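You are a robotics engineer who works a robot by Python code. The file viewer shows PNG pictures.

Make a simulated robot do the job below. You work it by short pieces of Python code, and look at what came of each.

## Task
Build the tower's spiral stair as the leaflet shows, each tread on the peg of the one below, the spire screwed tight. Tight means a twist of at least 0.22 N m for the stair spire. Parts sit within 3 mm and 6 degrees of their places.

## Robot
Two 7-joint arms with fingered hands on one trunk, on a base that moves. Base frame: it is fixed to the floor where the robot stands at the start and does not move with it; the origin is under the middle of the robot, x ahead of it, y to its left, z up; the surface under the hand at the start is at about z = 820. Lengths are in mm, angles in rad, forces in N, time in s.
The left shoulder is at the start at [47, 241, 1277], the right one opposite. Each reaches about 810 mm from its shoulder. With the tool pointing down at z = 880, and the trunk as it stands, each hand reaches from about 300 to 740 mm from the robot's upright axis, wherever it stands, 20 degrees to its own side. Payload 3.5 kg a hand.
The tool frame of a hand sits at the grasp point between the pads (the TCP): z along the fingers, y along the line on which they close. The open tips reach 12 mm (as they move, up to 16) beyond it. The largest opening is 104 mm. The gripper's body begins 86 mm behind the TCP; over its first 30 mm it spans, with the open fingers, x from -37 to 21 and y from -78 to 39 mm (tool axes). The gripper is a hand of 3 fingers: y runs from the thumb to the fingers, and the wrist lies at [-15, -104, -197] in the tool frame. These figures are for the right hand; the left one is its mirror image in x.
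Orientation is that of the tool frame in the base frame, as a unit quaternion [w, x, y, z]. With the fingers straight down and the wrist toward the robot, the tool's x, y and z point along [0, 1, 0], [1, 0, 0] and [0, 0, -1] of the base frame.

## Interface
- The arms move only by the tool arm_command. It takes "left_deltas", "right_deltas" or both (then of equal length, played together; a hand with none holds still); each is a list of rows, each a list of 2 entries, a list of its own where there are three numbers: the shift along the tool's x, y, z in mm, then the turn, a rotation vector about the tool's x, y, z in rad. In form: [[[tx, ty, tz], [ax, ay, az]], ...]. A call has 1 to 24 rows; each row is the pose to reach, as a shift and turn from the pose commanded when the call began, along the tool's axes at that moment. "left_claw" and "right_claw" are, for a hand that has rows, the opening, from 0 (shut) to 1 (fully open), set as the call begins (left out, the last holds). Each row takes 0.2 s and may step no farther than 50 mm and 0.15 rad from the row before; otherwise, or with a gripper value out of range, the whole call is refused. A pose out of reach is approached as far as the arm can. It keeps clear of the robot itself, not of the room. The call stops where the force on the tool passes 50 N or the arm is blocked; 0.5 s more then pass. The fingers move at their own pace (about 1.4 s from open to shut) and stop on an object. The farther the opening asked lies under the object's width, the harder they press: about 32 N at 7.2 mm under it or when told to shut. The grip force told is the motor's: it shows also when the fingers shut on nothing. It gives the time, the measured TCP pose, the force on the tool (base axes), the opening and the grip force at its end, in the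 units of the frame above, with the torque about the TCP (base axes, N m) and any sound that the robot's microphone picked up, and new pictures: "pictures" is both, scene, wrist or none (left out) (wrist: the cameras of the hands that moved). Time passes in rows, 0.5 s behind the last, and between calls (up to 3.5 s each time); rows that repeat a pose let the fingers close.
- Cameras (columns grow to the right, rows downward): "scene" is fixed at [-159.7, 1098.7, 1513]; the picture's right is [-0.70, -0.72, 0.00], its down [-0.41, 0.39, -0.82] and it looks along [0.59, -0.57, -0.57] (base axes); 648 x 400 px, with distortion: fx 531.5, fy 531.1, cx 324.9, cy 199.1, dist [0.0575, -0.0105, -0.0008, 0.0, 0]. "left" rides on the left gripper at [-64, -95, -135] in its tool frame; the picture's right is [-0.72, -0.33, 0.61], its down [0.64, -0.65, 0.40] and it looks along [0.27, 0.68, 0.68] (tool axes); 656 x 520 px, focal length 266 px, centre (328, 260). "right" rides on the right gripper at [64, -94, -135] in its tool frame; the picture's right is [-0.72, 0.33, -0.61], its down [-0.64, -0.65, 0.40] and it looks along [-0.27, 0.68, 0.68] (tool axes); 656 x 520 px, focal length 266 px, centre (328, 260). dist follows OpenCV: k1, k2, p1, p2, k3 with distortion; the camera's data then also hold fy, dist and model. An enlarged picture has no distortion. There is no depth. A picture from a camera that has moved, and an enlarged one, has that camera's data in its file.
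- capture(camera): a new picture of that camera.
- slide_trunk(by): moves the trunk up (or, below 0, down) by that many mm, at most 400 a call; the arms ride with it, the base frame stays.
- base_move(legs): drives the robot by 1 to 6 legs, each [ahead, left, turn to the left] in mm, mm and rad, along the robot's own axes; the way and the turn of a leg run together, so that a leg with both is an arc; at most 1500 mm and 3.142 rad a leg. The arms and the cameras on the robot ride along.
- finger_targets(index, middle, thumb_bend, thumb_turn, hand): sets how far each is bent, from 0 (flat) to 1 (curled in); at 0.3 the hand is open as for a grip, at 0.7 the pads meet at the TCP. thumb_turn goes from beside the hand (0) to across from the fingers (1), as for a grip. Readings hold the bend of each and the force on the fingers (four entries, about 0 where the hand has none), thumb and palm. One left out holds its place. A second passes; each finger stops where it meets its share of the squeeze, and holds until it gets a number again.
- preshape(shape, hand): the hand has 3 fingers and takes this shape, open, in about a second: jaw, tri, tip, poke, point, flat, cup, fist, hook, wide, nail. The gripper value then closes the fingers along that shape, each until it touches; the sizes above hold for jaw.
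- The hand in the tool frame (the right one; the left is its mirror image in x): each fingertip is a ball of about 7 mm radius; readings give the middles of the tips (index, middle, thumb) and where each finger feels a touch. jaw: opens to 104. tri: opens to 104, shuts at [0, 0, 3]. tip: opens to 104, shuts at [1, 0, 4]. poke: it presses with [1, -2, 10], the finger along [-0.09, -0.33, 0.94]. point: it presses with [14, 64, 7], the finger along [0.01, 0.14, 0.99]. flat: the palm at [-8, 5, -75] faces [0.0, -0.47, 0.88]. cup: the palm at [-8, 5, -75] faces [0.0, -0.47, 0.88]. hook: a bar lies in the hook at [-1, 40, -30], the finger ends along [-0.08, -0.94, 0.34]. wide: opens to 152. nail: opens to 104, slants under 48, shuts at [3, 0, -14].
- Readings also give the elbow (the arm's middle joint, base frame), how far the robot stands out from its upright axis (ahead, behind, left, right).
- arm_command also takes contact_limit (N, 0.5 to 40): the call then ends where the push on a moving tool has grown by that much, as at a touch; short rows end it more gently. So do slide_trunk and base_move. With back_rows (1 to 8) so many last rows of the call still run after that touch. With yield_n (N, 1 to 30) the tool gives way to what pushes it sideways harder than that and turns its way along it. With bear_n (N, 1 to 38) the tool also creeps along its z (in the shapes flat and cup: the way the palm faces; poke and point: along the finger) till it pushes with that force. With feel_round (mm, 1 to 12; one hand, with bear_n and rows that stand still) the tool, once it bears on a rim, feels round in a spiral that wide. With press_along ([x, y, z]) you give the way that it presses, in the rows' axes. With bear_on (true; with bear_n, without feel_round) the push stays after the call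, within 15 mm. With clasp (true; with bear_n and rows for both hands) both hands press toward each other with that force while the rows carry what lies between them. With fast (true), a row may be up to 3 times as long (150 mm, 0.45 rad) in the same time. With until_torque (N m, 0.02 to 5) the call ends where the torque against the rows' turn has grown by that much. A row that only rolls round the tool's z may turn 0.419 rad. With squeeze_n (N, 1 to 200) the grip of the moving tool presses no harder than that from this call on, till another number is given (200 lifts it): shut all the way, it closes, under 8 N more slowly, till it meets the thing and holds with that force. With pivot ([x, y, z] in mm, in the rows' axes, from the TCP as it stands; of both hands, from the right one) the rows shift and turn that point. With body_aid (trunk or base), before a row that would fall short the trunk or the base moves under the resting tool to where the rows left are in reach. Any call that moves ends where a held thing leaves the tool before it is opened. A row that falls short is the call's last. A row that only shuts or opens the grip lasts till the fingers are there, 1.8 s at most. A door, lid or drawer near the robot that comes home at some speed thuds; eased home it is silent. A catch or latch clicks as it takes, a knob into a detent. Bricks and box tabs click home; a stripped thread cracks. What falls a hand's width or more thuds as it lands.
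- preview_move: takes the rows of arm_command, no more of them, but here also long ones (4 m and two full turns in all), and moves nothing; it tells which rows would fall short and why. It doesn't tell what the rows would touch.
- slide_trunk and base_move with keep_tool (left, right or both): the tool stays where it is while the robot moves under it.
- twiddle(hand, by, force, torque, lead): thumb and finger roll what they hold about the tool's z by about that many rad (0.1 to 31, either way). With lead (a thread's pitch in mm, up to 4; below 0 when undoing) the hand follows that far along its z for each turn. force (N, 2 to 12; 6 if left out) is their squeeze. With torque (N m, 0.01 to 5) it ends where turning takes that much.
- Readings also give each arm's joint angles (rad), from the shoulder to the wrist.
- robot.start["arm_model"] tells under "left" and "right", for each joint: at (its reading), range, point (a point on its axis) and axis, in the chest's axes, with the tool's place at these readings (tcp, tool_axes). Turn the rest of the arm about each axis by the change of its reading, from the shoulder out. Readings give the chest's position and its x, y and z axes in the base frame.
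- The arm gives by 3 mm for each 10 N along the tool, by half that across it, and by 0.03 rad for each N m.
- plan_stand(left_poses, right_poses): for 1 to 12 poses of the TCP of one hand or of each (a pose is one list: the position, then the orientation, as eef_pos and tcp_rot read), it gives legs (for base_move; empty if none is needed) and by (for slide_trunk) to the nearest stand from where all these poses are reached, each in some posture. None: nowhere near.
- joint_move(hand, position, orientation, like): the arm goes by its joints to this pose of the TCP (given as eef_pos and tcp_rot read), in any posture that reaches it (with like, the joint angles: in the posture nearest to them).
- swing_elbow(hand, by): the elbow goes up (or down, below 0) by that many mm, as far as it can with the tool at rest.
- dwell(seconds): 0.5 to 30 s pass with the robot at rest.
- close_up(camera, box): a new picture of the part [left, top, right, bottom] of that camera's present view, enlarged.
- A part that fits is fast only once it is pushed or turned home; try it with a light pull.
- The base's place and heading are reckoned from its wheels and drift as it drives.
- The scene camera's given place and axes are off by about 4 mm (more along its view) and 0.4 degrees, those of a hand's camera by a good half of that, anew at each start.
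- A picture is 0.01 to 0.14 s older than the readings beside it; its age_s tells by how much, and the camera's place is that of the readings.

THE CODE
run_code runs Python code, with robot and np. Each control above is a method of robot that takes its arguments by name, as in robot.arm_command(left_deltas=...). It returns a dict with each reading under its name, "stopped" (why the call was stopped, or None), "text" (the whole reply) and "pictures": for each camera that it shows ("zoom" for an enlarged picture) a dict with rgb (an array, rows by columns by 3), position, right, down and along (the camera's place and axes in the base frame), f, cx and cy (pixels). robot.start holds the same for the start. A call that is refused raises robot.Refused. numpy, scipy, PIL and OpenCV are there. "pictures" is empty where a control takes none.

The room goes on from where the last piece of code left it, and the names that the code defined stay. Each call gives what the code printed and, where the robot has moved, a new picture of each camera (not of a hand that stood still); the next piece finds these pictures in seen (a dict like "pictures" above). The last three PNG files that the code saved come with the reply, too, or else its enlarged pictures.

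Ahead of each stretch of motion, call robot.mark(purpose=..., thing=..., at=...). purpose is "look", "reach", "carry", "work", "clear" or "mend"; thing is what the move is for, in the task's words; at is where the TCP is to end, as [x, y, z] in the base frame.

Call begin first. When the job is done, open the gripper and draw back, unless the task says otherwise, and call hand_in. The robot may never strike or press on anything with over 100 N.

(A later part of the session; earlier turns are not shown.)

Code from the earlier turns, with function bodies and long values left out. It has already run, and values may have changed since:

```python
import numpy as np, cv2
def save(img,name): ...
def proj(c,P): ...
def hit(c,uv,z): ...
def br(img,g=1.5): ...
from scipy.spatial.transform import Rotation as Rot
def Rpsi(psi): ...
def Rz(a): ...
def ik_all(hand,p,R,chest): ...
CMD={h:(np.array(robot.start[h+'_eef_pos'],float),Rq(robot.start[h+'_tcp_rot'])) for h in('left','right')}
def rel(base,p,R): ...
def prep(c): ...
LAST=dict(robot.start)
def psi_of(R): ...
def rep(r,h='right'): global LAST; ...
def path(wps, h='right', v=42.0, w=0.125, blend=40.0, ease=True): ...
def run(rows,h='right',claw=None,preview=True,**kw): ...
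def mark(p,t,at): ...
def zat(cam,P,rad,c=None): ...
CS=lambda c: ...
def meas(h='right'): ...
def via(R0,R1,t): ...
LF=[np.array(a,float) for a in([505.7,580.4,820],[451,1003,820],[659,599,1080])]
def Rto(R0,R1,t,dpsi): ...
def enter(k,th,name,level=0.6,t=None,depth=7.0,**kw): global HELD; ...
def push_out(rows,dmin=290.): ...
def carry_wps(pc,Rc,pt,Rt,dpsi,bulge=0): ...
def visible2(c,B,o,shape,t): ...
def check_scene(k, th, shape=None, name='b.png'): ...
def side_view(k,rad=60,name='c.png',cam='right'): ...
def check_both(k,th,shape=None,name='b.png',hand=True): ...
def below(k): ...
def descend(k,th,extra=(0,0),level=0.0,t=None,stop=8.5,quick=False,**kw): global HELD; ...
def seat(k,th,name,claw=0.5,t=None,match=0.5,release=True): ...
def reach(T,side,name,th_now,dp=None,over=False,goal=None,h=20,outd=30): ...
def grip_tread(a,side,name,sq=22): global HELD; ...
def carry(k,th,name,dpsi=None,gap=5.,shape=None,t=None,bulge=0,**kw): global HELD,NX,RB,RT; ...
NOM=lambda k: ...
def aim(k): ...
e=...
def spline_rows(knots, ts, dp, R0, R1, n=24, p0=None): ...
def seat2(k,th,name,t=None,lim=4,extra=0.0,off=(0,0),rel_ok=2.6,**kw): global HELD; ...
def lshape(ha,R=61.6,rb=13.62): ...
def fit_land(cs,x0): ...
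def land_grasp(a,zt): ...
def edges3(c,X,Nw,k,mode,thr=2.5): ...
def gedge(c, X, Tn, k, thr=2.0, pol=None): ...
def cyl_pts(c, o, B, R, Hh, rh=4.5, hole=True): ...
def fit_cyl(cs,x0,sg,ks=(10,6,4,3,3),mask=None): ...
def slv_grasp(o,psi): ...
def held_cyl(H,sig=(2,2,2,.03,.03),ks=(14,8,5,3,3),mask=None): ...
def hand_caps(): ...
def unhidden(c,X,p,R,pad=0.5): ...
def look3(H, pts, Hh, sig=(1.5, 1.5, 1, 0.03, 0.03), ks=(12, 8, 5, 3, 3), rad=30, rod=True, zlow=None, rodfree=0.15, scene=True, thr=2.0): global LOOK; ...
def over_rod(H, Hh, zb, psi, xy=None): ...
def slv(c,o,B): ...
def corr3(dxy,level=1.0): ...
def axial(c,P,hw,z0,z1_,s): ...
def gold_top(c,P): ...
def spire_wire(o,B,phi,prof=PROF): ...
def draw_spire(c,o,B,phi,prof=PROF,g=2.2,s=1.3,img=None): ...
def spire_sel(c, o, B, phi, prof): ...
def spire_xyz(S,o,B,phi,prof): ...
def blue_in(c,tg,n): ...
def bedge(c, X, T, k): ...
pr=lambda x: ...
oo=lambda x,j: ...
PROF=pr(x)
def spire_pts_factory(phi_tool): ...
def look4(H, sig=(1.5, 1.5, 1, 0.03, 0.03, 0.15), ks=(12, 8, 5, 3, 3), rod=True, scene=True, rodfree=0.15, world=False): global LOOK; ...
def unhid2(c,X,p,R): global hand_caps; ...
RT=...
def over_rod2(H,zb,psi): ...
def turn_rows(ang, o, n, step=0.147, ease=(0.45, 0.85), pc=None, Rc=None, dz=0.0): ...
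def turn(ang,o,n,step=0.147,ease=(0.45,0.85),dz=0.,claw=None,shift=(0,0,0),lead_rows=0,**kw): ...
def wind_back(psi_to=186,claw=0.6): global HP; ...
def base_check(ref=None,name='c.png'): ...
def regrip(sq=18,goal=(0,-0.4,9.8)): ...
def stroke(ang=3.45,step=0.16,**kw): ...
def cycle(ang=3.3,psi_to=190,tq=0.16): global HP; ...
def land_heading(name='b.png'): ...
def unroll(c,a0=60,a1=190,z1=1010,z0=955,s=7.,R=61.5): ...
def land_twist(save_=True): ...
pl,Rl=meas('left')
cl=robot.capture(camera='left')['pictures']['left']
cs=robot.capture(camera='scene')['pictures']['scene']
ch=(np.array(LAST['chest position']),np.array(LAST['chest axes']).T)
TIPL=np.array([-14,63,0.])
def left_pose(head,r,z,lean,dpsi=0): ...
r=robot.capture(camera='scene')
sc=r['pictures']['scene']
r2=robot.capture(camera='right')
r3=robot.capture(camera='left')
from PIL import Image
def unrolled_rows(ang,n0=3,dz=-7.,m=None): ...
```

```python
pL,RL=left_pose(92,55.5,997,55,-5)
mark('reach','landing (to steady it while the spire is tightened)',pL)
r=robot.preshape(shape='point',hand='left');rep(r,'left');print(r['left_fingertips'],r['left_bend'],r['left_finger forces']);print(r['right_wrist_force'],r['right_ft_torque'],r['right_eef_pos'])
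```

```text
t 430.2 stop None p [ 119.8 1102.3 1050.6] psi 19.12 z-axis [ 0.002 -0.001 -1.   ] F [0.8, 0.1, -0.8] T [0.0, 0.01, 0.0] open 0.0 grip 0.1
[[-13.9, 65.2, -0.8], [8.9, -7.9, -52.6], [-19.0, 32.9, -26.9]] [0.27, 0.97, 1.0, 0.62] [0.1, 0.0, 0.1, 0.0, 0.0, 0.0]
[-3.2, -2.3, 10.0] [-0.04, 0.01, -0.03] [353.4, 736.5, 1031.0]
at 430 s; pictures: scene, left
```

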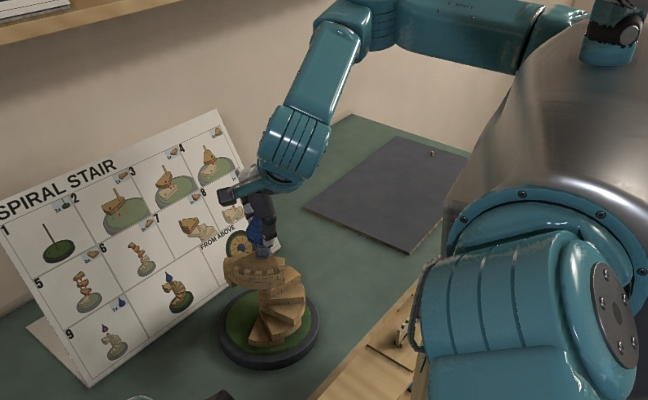

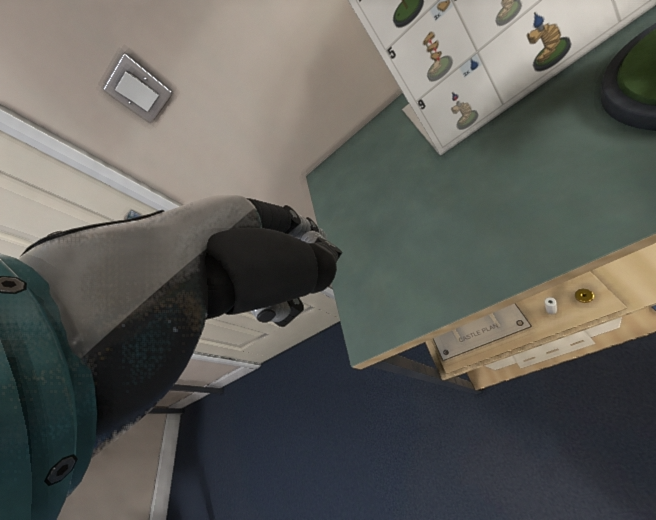

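```python
TIPL=np.array([-13.9,65.2,-0.8])
CMD['left']=meas('left')
pL,RL=left_pose(92.5,55.5,998,55,-5)
pre=pL+np.r_[7*e(8),0]-RL[:,2]*26
rowsL=path([(pre-RL[:,2]*60,via(CMD['left'][1],RL,0.9)),(pre,RL)],h='left',v=32,w=0.09)
dL=[rel(CMD['left'],p,R) for p,R in rowsL]
pm,Rm=meas();ang=np.radians(160-psi_of(Rm))
dR=unrolled_rows(ang,m=len(dL)-3)
print(len(dL),np.diff([a[1][2] for a in dR]).round(2))
t=robot.preview_move(left_deltas=dL,right_deltas=dR)['text'];print(t)
if t.startswith('every row') and np.abs(np.diff([a[1][2] for a in dR])).max()<0.41:
    r=robot.arm_command(left_deltas=dL,right_deltas=dR,right_claw=0.6,pictures='both');rep(r,'left');rep(r,'right')
    CMD['left']=rowsL[-1];CMD['right']=meas();print(r['left_fingertips'],r['right_joint angles'],r['left_joint angles'],r['chest position'])
    p,R=meas('left');tip=p+R@np.array(r['left_fingertips'][0]);print('tip',tip,np.degrees(np.arctan2(*(tip[:2]-RT[:2])[::-1])),np.hypot(*(tip[:2]-RT[:2])))
```

```text
14 [ 0.    0.   -0.13 -0.27 -0.33 -0.33 -0.33 -0.33 -0.33 -0.33 -0.33 -0.27 -0.13]
every row is in reach
left fingertips at the last pose, as now bent (base frame): [[358.0, 814.0, 1012.0], [284.0, 871.0, 1018.0], [324.0, 834.0, 1028.0]]
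right fingertips at the last pose, as now bent (base frame): [[329.0, 740.0, 1029.0], [337.0, 756.0, 1029.0], [376.0, 730.0, 1031.0]]
t 433.8 stop None p [293.8 821.1 994.1] psi -0.60 z-axis [ 0.033 -0.815 -0.578] F [-0.1, 0.4, -0.3] T [-0.02, -0.01, 0.02] open 0.0 grip 0.2
    ["left joints allow a turn about the tool's z of: [3.142, -2.618]", "right joints allow a turn about the tool's z of: [1.047, -1.745]"]
t 433.8 stop None p [ 351.205  735.792 1032.361] psi 160.01 z-axis [-0.002  0.    -1.   ] F [-0.5, 0.1, -1.0] T [-0.03, 0.02, -0.02] open 60.0 grip 0.1
    ["left joints allow a turn about the tool's z of: [3.142, -2.618]", "right joints allow a turn about the tool's z of: [1.047, -1.745]"]
[[-13.9, 63.0, -0.3], [8.8, -7.4, -58.0], [-18.3, 31.2, -27.1]] [1.609, 0.298, -1.681, 1.333, 2.218, -1.381, -1.529] [0.215, 0.651, -0.408, 2.04, 1.326, -0.864, 0.414] [-25.0, 632.4, 1280.7]
tip [ 355.72   812.634 1010.116] 88.32219839220186 75.85201728438511
at 434 s; pictures: scene, right, left
```

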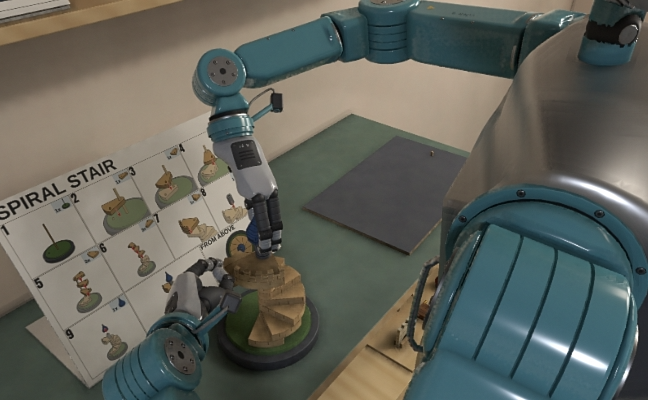

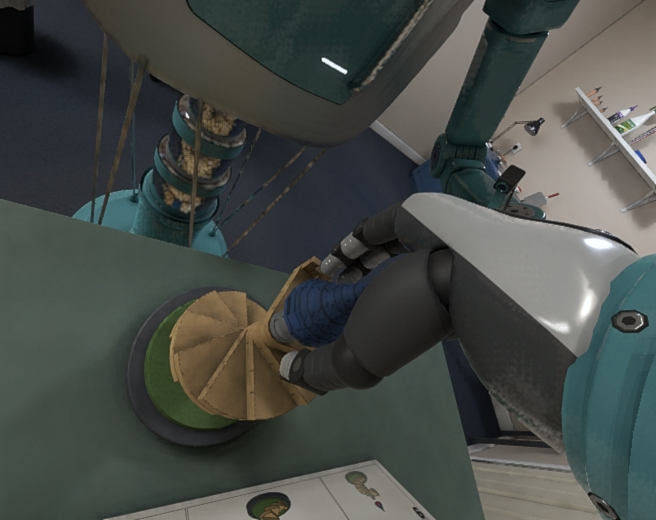

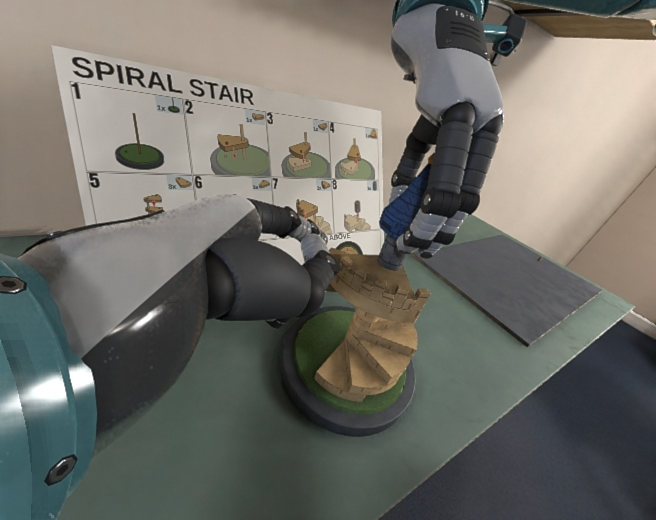

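```python
def merl(cam,img,tw=0,s=1):
    for h0 in(100+tw,171.5+tw):
        P=np.array([np.r_[RT[:2]+r_*e(h0),z] for r_,z in((55.5,987),(61.5,987),(61.5,1007),(55.5,1007),(55.5,987))]);uv=proj(cam,P)*s
        cv2.polylines(img,[np.round(uv*16).astype(np.int32)],False,(0,255,255),1,cv2.LINE_AA,4)
    p,R=meas('left')
    for f_ in LAST['left_fingertips']:
        X=p+R@np.array(f_);uv=proj(cam,X).ravel()*s;rad=7*cam['f']*s/((X-cam['position'])@cam['along'])
        cv2.circle(img,tuple(np.round(uv*16).astype(int)),int(rad*16),(255,0,0),1,cv2.LINE_AA,4)
    return img
cL=prep(zat('left',np.r_[RT[:2]+40*e(110),1000],62));cS=CS(prep(zat('scene',np.r_[RT[:2]+45*e(110),1000],55)))
save(np.hstack([merl(cL,br(cL['rgb'],1.5).copy()),np.pad(merl(cS,br(cS['rgb'],1.5).copy()),((0,cL['rgb'].shape[0]-cS['rgb'].shape[0]),(0,0),(0,0)))]),'c.png')
LOOK['B']=Rz(-3.616)@LOOK['B'];o_=np.r_[RT[:2],1024.3];B_=Rz(np.arctan2(LOOK['B'][1,0],LOOK['B'][0,0]))
p,R=meas();HP=look4((R.T@(o_-p),R.T@B_),sig=(2,2,2,.006,.006,.1),ks=(16,10,6,4,3),scene=False)
land_twist()
```

```text
in hand [-2.131 -0.337  9.287] cam [1.635 0.035 0.25 ] rod [-0.03   0.028 -0.804  0.459] n [46, 30, 28, 1] med 0.18
BOTTOM-rod [-1.635  2.444] sd [0.414 0.412 0.75 ] bottom z 1024.10 tilt [ 0.091 -0.075] phase 20.2 axis at tips [ -2.122  -0.273 -29.713]
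landing off nominal -2.6
at 434 s; pictures: c.png, a.png, b.png
```

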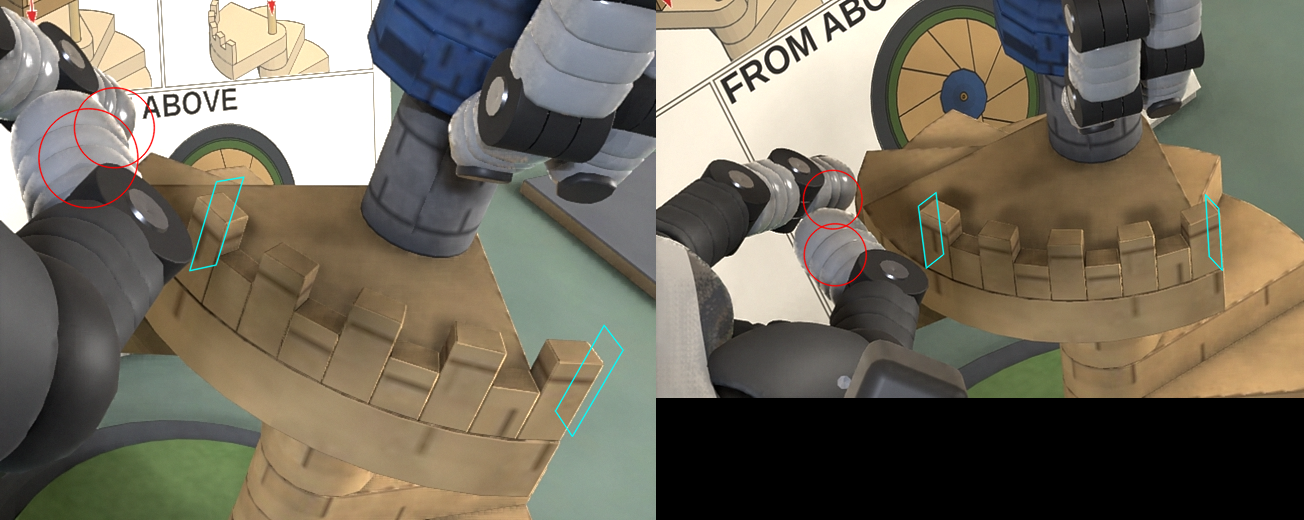

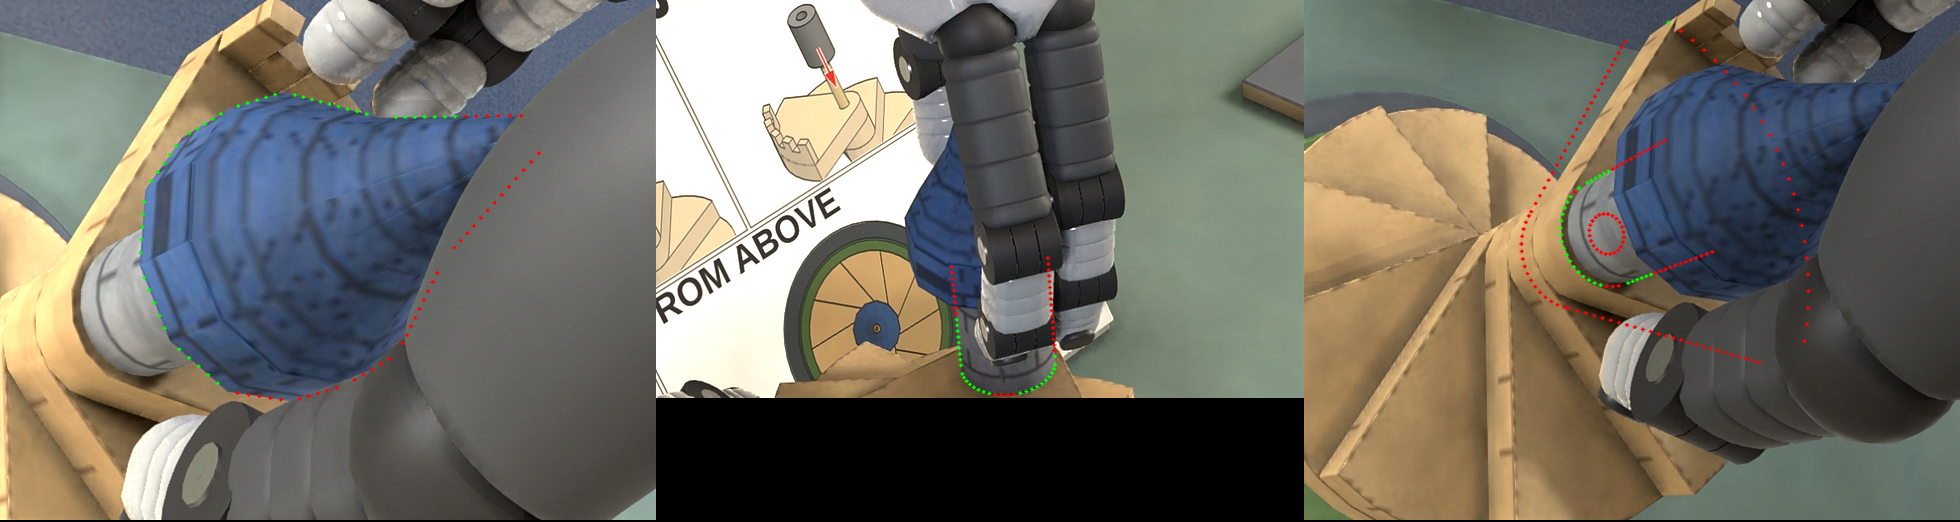

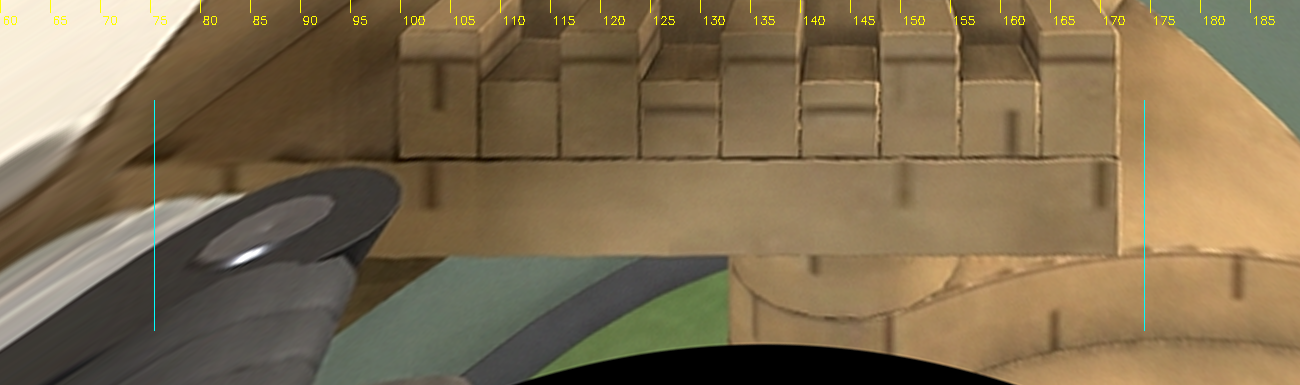

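```python
def ray(c,u,v):
    d=c['along']+(u-c['cx'])/c['f']*c['right']+(v-c['cy'])/c['f']*c['down'];return c['position'],d/np.linalg.norm(d)
def tri2(rs):
    A=sum(np.eye(3)-np.outer(d,d) for o,d in rs);b=sum((np.eye(3)-np.outer(d,d))@o for o,d in rs);X=np.linalg.solve(A,b)
    return X,[float(np.linalg.norm(np.cross(X-o,d))) for o,d in rs]
p,R=meas('left')
for nm,a,b in(('thumb knuckle cap',(148,217),(239,268)),('index DIP cap',(70,55),(140,163))):
    X,er=tri2([ray(cL,*a),ray(cS,*b)]);print(nm,X,er,'tool',R.T@(X-p))
TIPL=np.array(LAST['left_fingertips'][0])
pL,RL=left_pose(92.5,55.5,998,55,-5)
for nm,t in(('thumb tip',np.array(LAST['left_fingertips'][2])),('knuckle',R.T@(tri2([ray(cL,148,217),ray(cS,239,268)])[0]-p))):
    X=pL+RL@t;print(nm,X,'r',np.hypot(*(X[:2]-RT[:2])),'head',np.degrees(np.arctan2(*(X[:2]-RT[:2])[::-1])))
cS2=CS(prep(zat('scene',np.r_[RT[:2]+75*e(105),1010],40)))
save(br(cS2['rgb'],1.5),'c.png')
```

```text
thumb knuckle cap [ 317.534  821.931 1019.375] [1.225290900563675, 1.225290900563706] tool [-18.516  25.486 -14.505]
index DIP cap [ 360.073  819.983 1022.176] [1.5811196013916173, 1.5811196013913598] tool [-19.161  68.135 -13.12 ]
thumb tip [ 318.129  811.872 1014.692] r 82.97388539623405 head 115.23170521697374
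knuckle [ 312.867  801.478 1007.236] r 76.36935548605416 head 122.14424308925386
at 434 s; pictures: c.png
```

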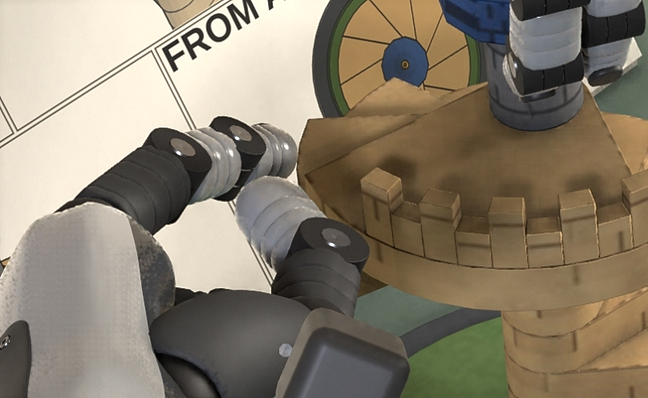

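```python
pL,RL=left_pose(92.5,56.5,997.5,55,-5)
gap=np.r_[4.5*e(8),0]
rows=path([(pL+gap*1.4-RL[:,2]*8,RL),(pL+gap,RL)],h='left',v=4.5,blend=4)
mark('reach','landing (to steady it while the spire is tightened)',pL)
r=run(rows,h='left',contact_limit=3.5,pictures='none');print(len(rows),r['left_finger forces'],r['left_fingertips'])
def lefttip():
    p,R=meas('left');tip=p+R@np.array(LAST['left_fingertips'][0]);print('tip',tip,'head %.1f r %.1f'%(np.degrees(np.arctan2(*(tip[:2]-RT[:2])[::-1])),np.hypot(*(tip[:2]-RT[:2]))));return tip
lefttip()
def lookL():
    cL=prep(zat('left',np.r_[RT[:2]+50*e(110),1000],45));cS=CS(prep(zat('scene',np.r_[RT[:2]+58*e(105),1000],38)))
    save(np.hstack([br(cL['rgb'],1.5),np.pad(br(cS['rgb'],1.5),((0,cL['rgb'].shape[0]-cS['rgb'].shape[0]),(0,0),(0,0)))]),'c.png');return cL,cS
cL,cS=lookL()
save(br(zat('right',np.r_[RT[:2]+50*e(95),1000],45)['rgb'],1.5),'a.png')
```

```text
t 435.6 stop None p [293.3 802.9 980.9] psi -0.50 z-axis [ 0.033 -0.814 -0.579] F [-0.1, 0.0, 1.5] T [0.01, -0.03, 0.0] open 0.0 grip 0.0
    ["left joints allow a turn about the tool's z of: [3.142, -2.618]"]
7 [0.1, 0.0, 0.0, 0.1, 0.0, 0.1] [[-13.9, 63.0, -0.3], [8.8, -7.4, -58.0], [-18.3, 31.2, -27.1]]
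tip [355.276 794.533 996.75 ] head 88.2 r 57.7
at 436 s; pictures: scene, left, c.png, a.png
```

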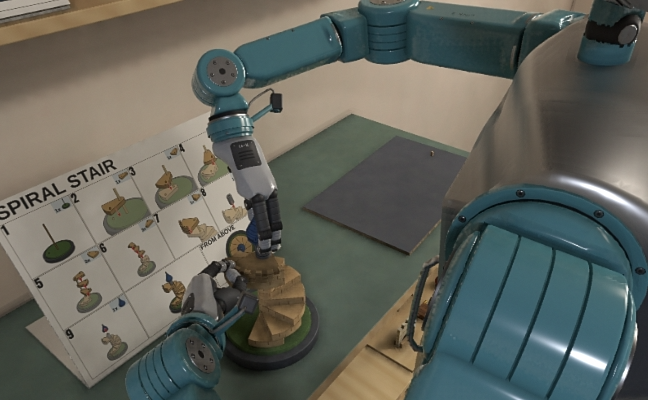

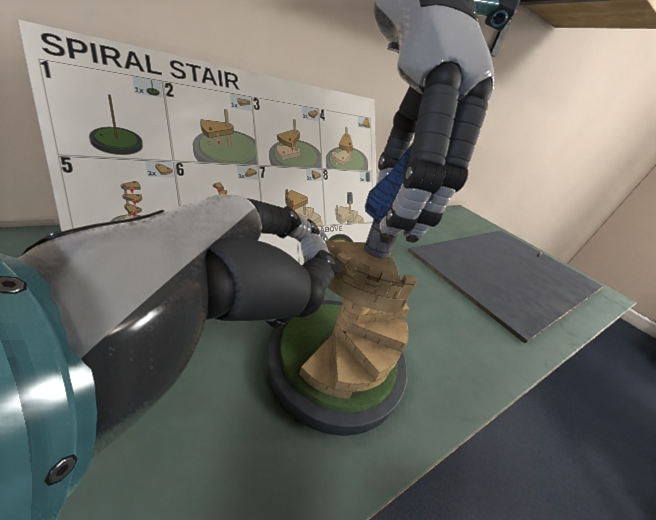

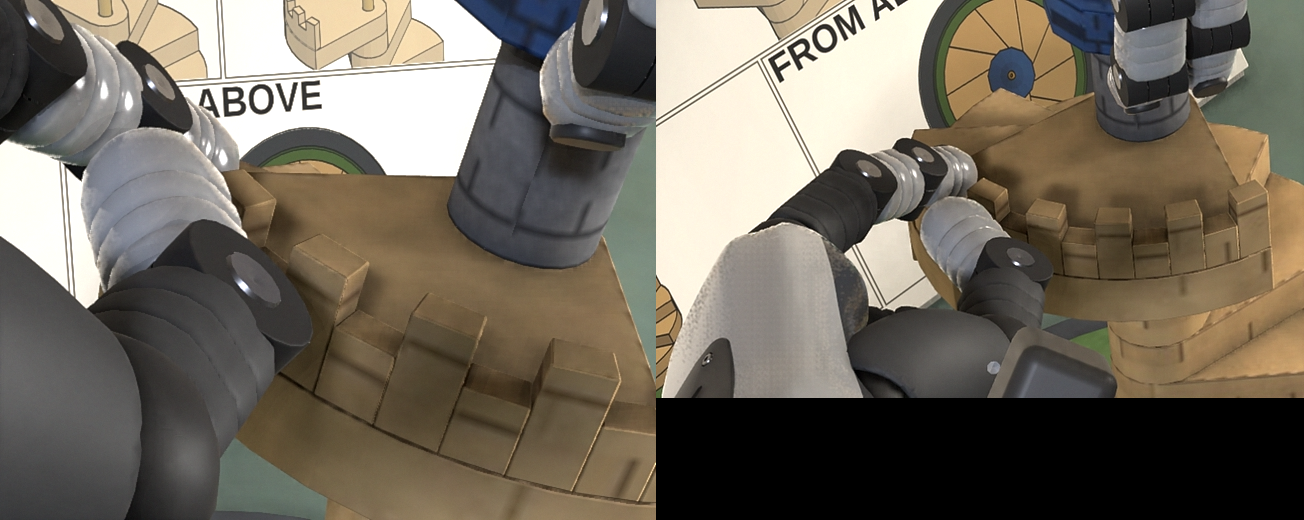

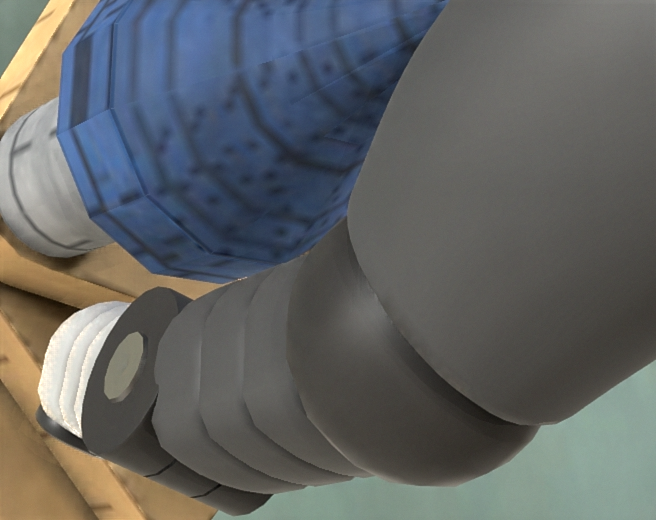

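```python
cS=CS(prep(zat('scene',np.r_[RT[:2]+58*e(98),1000],22)))
im=br(cS['rgb'],1.5).copy();im=merl(cS,im)
X=lefttip()
for d,col in(([5,0,0],(255,0,0)),([0,5,0],(0,255,0)),([0,0,5],(0,0,255))):
    a,b=proj(cS,np.array([X,X+d]));cv2.line(im,tuple(np.round(a).astype(int)),tuple(np.round(b).astype(int)),col,1,cv2.LINE_AA)
save(cv2.resize(im,None,fx=2,fy=2,interpolation=cv2.INTER_CUBIC),'c.png')
print(cS['f'])
```

```text
tip [355.276 794.533 996.75 ] head 88.2 r 57.7
3170.5
at 436 s; pictures: c.png
```

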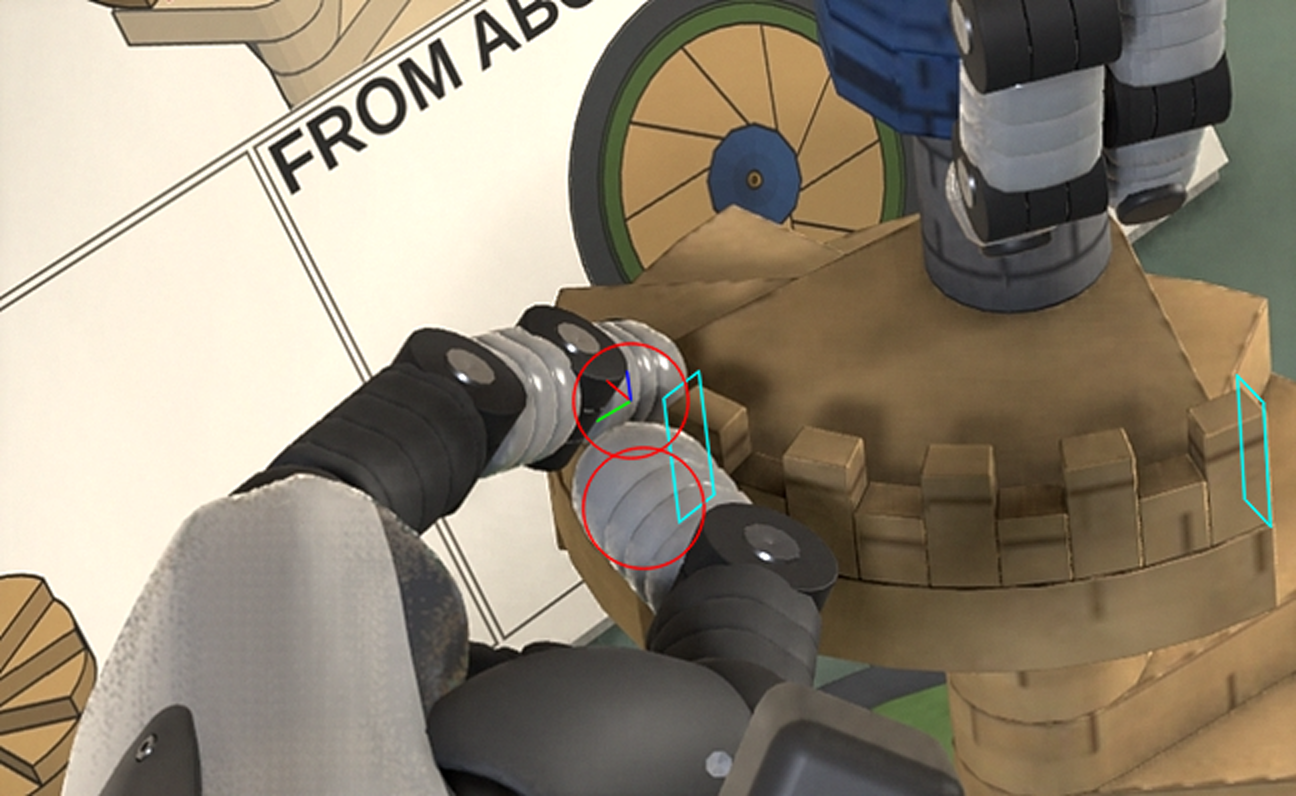

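```python
p0,R0=CMD['left']
dirn=np.r_[e(190),0]
rows=[(p0+dirn*s+np.array([0,-0.8,-0.5])*min(1,s/3),R0) for s in np.r_[1.2,2.4,3.4,np.arange(4.1,9.6,0.6)]]
mark('work','landing (steady it with the left finger)',p0+dirn*6)
r=run(rows,h='left',contact_limit=2.5,pictures='none');print(len(rows),r['left_finger forces'],r['left_fingertips'],r.get('left_touch'))
lefttip();cL,cS=lookL();land_twist()
```

```text
t 438.4 stop None p [285.1 799.5 980.5] psi -0.50 z-axis [ 0.033 -0.814 -0.579] F [-0.2, 0.5, -0.4] T [0.02, 0.03, -0.04] open 0.0 grip 0.0
    ["left joints allow a turn about the tool's z of: [3.316, -2.618]"]
13 [0.1, 0.0, 0.0, 0.0, 0.1, 0.0] [[-13.4, 64.0, 0.3], [8.8, -7.4, -58.0], [-18.3, 31.2, -27.1]] None
tip [348.125 790.926 995.666] head 95.7 r 54.4
landing off nominal -0.9
at 438 s; pictures: scene, left, c.png, b.png
```

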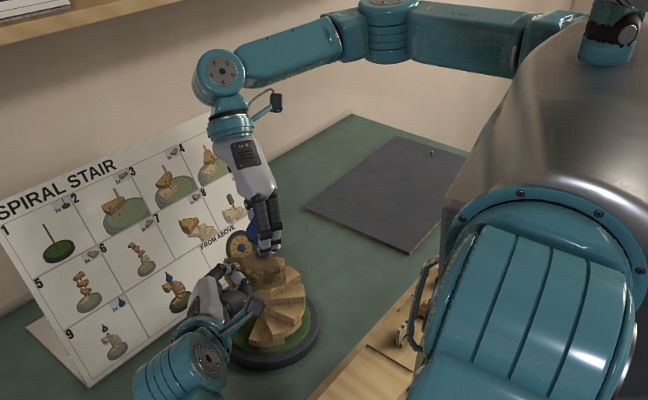

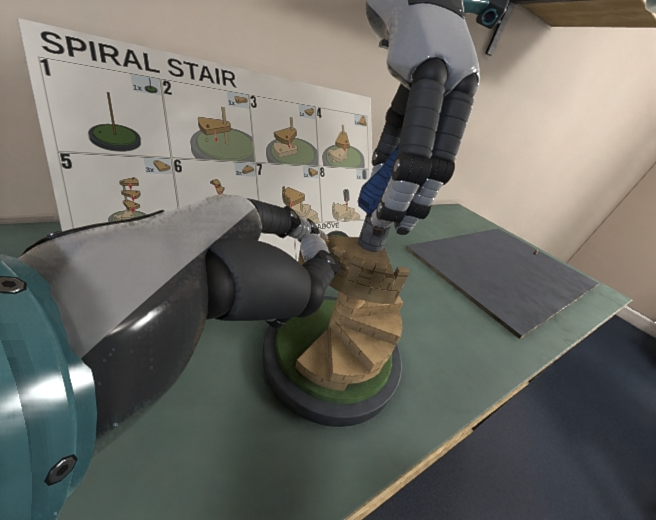

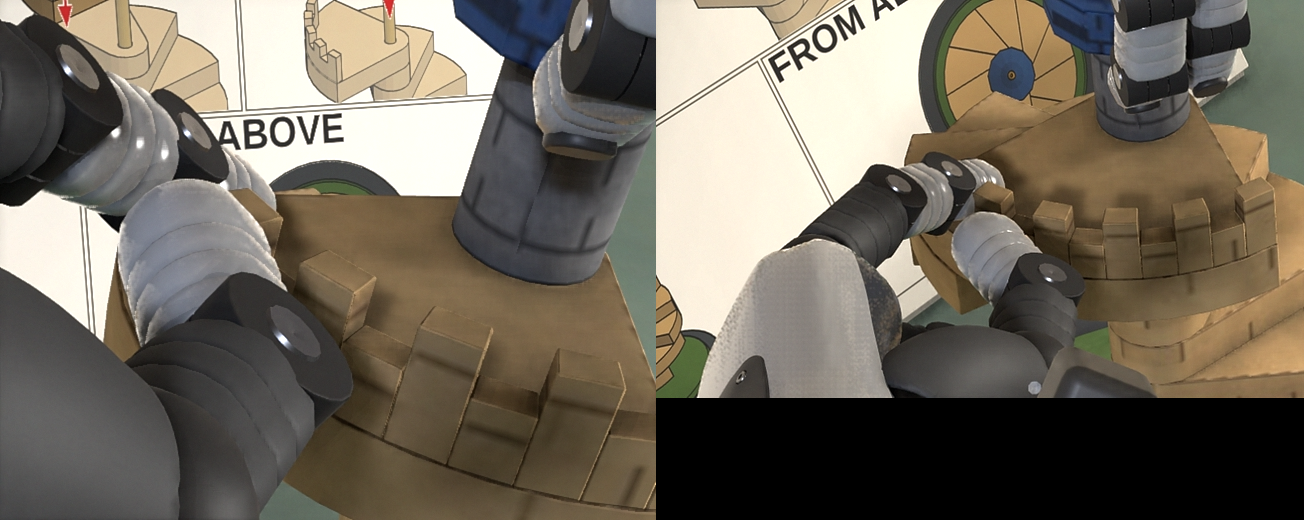

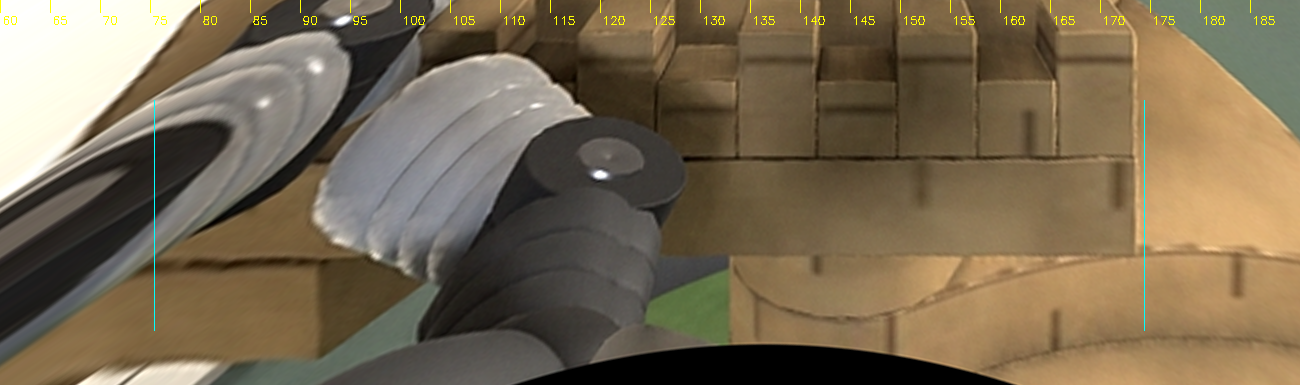

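```python
print(meas(),LOOK['pt'],LOOK['o'])
mark('reach','stair spire',LOOK['o']+[0,0,10])
r=regrip(sq=26,goal=(-0.5,-0.5,10.0));print(r['left_wrist_force'],r['left_finger forces'],r['left_fingertips'][0],r['right_joint angles'])
land_twist();cL,cS=lookL()
```

```text
(array([ 351.452,  736.056, 1032.082]), array([[-0.343, -0.939, -0.002],
       [-0.939,  0.343,  0.   ],
       [ 0.001,  0.002, -1.   ]])) [ 350.819  737.384 1033.389] [ 351.835  739.287 1024.102]
regrip shift [0.387 1.596 0.713]
t 439.7 stop None p [ 352.738  737.266 1033.65 ] psi 159.89 z-axis [-0.004  0.002 -1.   ] F [-2.0, 1.6, 1.1] T [0.01, 0.04, -0.03] open 35.4 grip 0.1
    ["right joints allow a turn about the tool's z of: [1.047, -1.745]"]
[0.2, 0.1, 0.1, 0.0, 0.2, 0.1] [[5.8, 23.7, 4.2], [-11.0, 23.0, 4.3], [0.0, -27.9, 2.8]]
[-0.1, -0.8, 0.4] [0.0, 0.0, 0.1, 0.1, 0.0, 0.1] [-12.8, 62.7, 0.4] [1.609, 0.295, -1.679, 1.326, 2.22, -1.381, -1.531]
landing off nominal 0.0
at 440 s; pictures: scene, right, b.png, c.png
```

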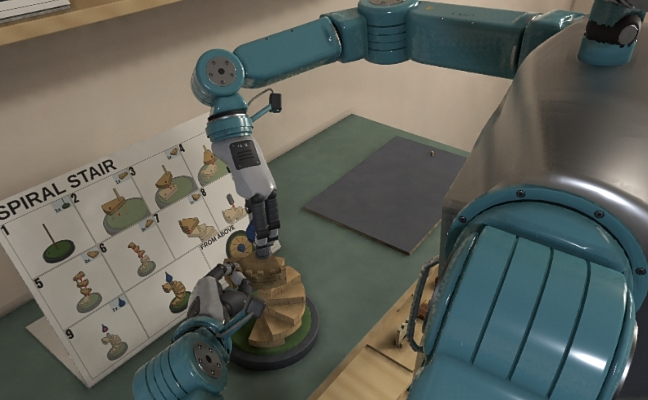

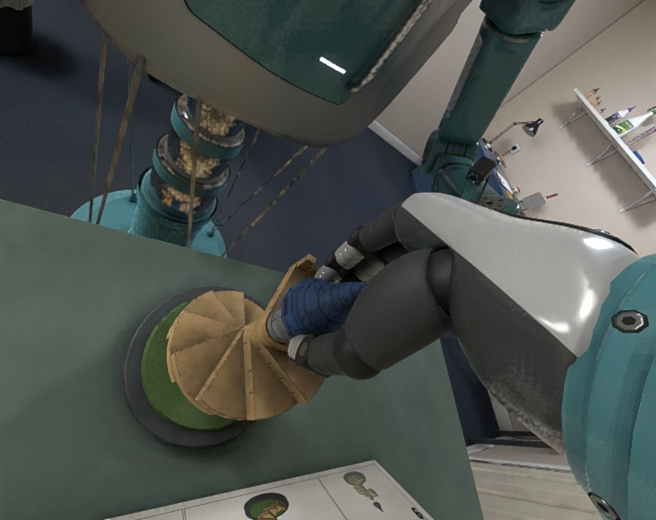

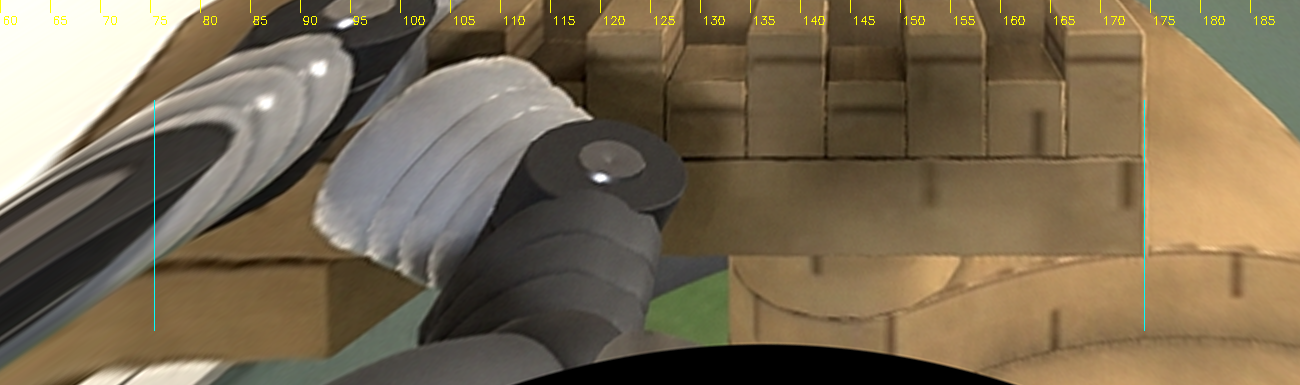

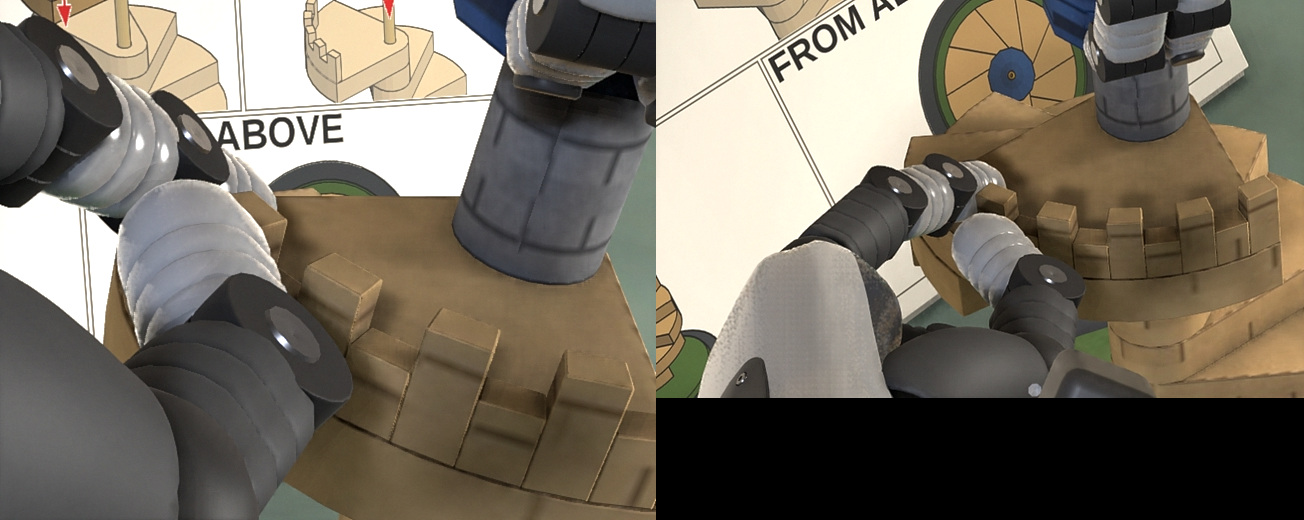

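```python
r=robot.capture(camera='right');print({k:v for k,v in r.items() if k not in('pictures','text')})
if 'right_opening' not in r:
    r=robot.dwell(seconds=0.5)
rep(r,'right');print(r['right_finger forces'],r['right_fingertips'],r.get('right_touch'),r['left_wrist_force'],r['left_finger forces'],r['left_fingertips'][0])
land_twist()
```

```text
{'stopped': None, 'taken': ''}
t 440.2 stop None p [ 351.765  738.751 1032.985] psi 159.95 z-axis [-0.    -0.003 -1.   ] F [-2.5, 3.0, -0.9] T [-0.05, 0.0, 0.0] open 26.3 grip 26.0
[5.0, 2.6, 0.1, 0.0, 4.1, 0.0] [[5.7, 21.4, 4.5], [-10.4, 19.9, 5.0], [0.2, -23.0, 3.0]] [[5.0, 19.4, 4.4], [-8.0, 17.5, 10.3], [0.7, -22.2, 1.5]] [-0.3, -0.7, -0.4] [0.0, 0.0, 0.1, 0.0, 0.0, 0.0] [-12.8, 62.7, 0.4]
landing off nominal 0.5
at 440 s; pictures: scene, right, b.png
```

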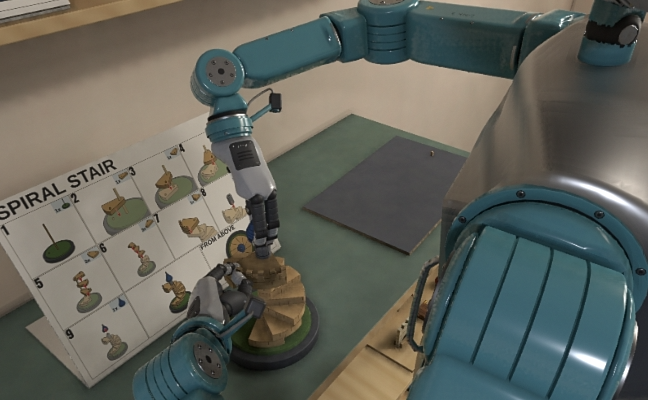

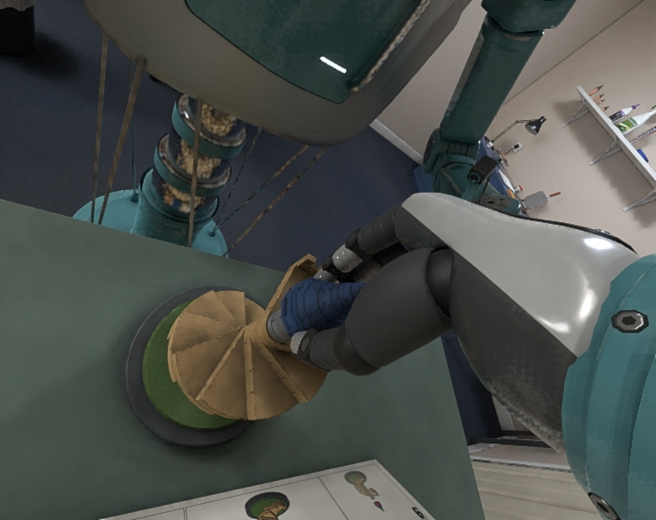

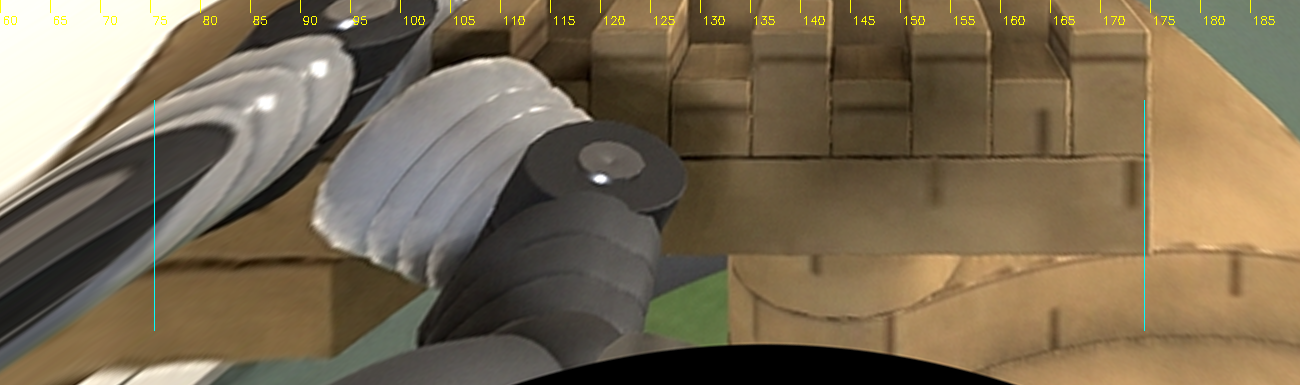

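```python
print(PROF)
a=zat('right',np.r_[RT[:2],1032],34);b=zat('left',np.r_[RT[:2],1032],34);c=zat('scene',np.r_[RT[:2],1032],34)
save(np.hstack([br(a['rgb'],1.5),br(b['rgb'],1.6)]),'c.png');save(cv2.resize(br(c['rgb'],1.6),None,fx=1.6,fy=1.6),'a.png')
print(LAST['text'])
```

```text
[[21.93   0.   ]
 [21.93  12.961]
 [10.947 31.949]
 [ 1.534 58.985]]
clock: 440.2
left_eef_pos: [284.7, 799.8, 980.6]
left_tcp_rot: [0.345, 0.643, 0.613, -0.303]
left_wrist_force: [-0.3, -0.7, -0.4]
left_mean force: [-0.05, -0.26, -0.02]
left_ft_torque: [0.01, 0.01, -0.01]
left_opening: 0.0
left_gripper_force: 0.1
left_shape: point
left_bend: [0.28, 1.0, 1.0, 0.87]
left_finger forces: [0.0, 0.0, 0.1, 0.0, 0.0, 0.0]
left_fingertips: [[-12.8, 62.7, 0.4], [8.8, -7.4, -58.0], [-18.3, 31.2, -27.1]]
left_joint angles: [0.166, 0.623, -0.443, 2.068, 1.246, -0.827, 0.433]
left_elbow: [-91.8, 1041.2, 1032.9]
right_eef_pos: [352.2, 739.3, 1034.0]
right_tcp_rot: [0.0, -0.574, 0.819, -0.002]
right_wrist_force: [-2.5, 3.0, -0.9]
right_mean force: [-2.17, 2.22, 0.54]
right_ft_torque: [-0.05, 0.0, 0.0]
right_opening: 26.3
right_gripper_force: 26.0
right_shape: jaw
right_bend: [0.59, 0.6, 0.58, 1.0]
right_finger forces: [5.0, 2.6, 0.1, 0.0, 4.1, 0.0]
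right_fingertips: [[5.7, 21.4, 4.5], [-10.4, 19.9, 5.0], [0.2, -23.0, 3.0]]
right_touch: [[5.0, 19.4, 4.4], [-8.0, 17.5, 10.3], [0.7, -22.2, 1.5]]
right_joint angles: [1.611, 0.291, -1.682, 1.328, 2.217, -1.381, -1.525]
right_elbow: [374.8, 450.8, 1265.6]
trunk travel left (down, up): [-374.0, 380.0]
robot x, y, heading: [-49.9, 624.4, 0.331]
stands out: [569.0, 240.0, 481.0, 367.0]
chest position: [-24.1, 632.7, 1280.6]
chest axes: [[0.9422, 0.3265, -0.0752], [-0.3275, 0.9449, -0.0004], [0.0709, 0.025, 0.9972]]
at 440 s; pictures: c.png, a.png
```

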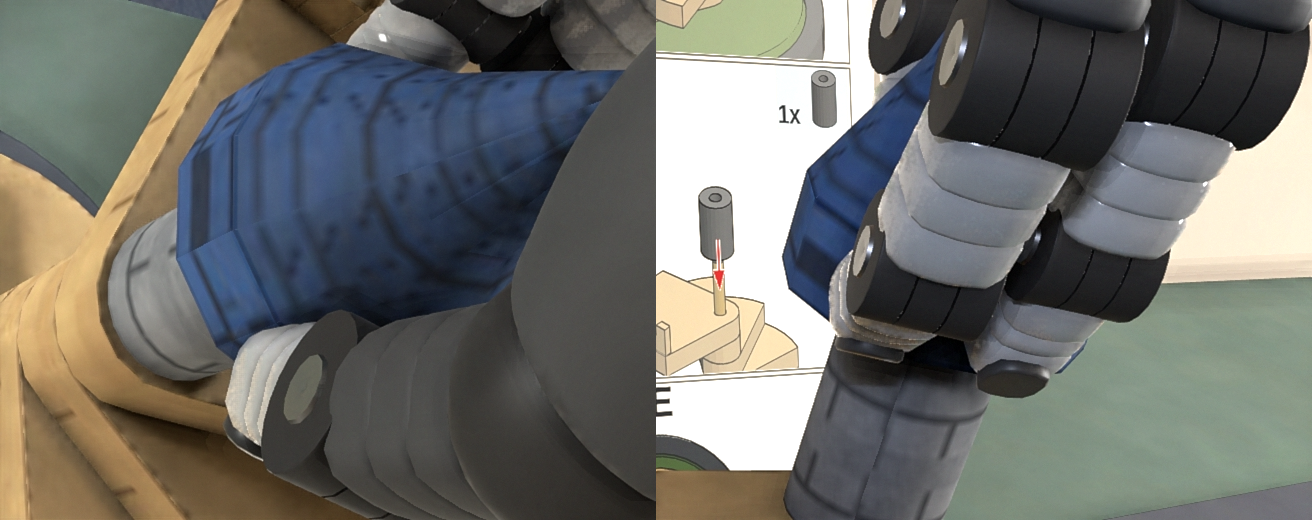

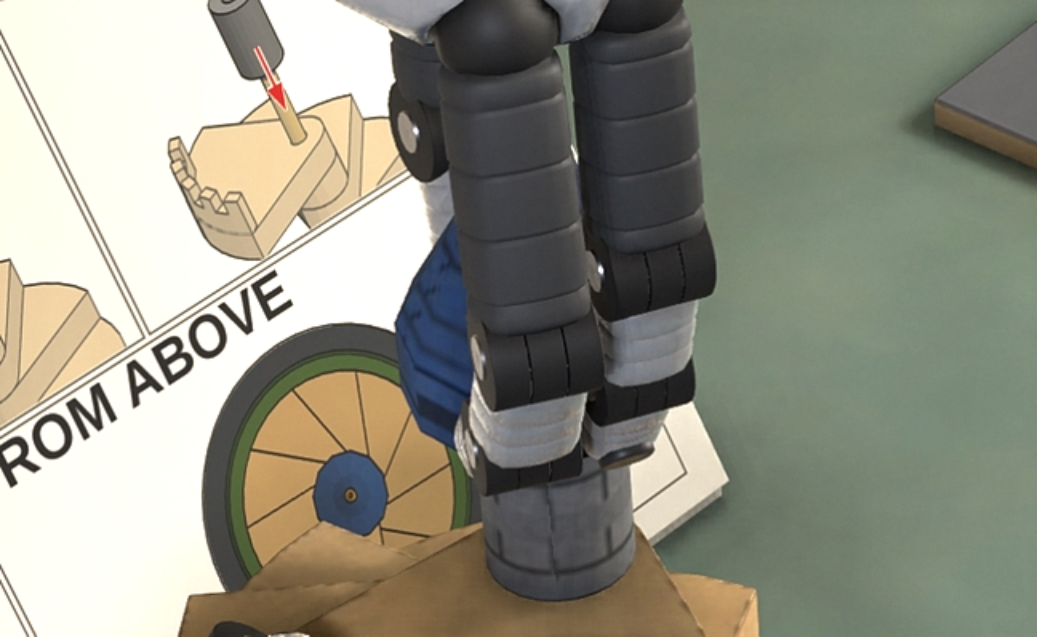

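```python
mark('work','stair spire (screw tight)',meas()[0])
r=robot.arm_command(right_deltas=[[[0,0,0],[0,0,0]]]*4,bear_n=12);rep(r,'right');CMD['right']=meas()
print(r['right_finger forces'],r['right_fingertips'],r.get('right_touch'),r.get('right_mean force'),'\nL',r['left_wrist_force'],r['left_finger forces'],r['left_fingertips'][0])
land_twist();base_check()
```

```text
t 441.3 stop None p [ 353.313  739.247 1027.384] psi 159.86 z-axis [ 0.002  0.001 -1.   ] F [-0.8, 4.0, 9.0] T [0.04, 0.05, -0.02] open 20.3 grip 25.8
    ["right joints allow a turn about the tool's z of: [1.047, -1.745]"]
[19.5, 9.9, 0.0, 0.0, 25.1, 0.1] [[6.0, 19.8, 4.8], [-11.3, 15.0, 2.9], [-1.8, -21.8, 3.0]] [[6.1, 19.3, 5.0], [-11.3, 14.1, 2.7], [-2.1, -21.1, 2.2]] [-0.53, 3.85, 6.61] 
L [-0.1, 0.8, -0.2] [0.1, 0.1, 0.1, 0.0, 0.0, 0.1] [-12.8, 62.7, 0.4]
landing off nominal 1.5
Traceback (most recent call last):
  File "code190", line 4, in <module>
    land_twist();base_check()
                 ~~~~~~~~~~^^
  File "code159", line 10, in base_check
    res.append(np.round(hit(b,q[0,0],X[2])[:2]-X[:2],1).tolist())
                        ~~~^^^^^^^^^^^^^^^
  File "code2", line 17, in hit
    d=ray(c,uv); return c['position']+d*(z-c['position'][2])/d[2]
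TypeError: ray() missing 1 required positional argument: 'v'
at 441 s; pictures: scene, right, b.png
```

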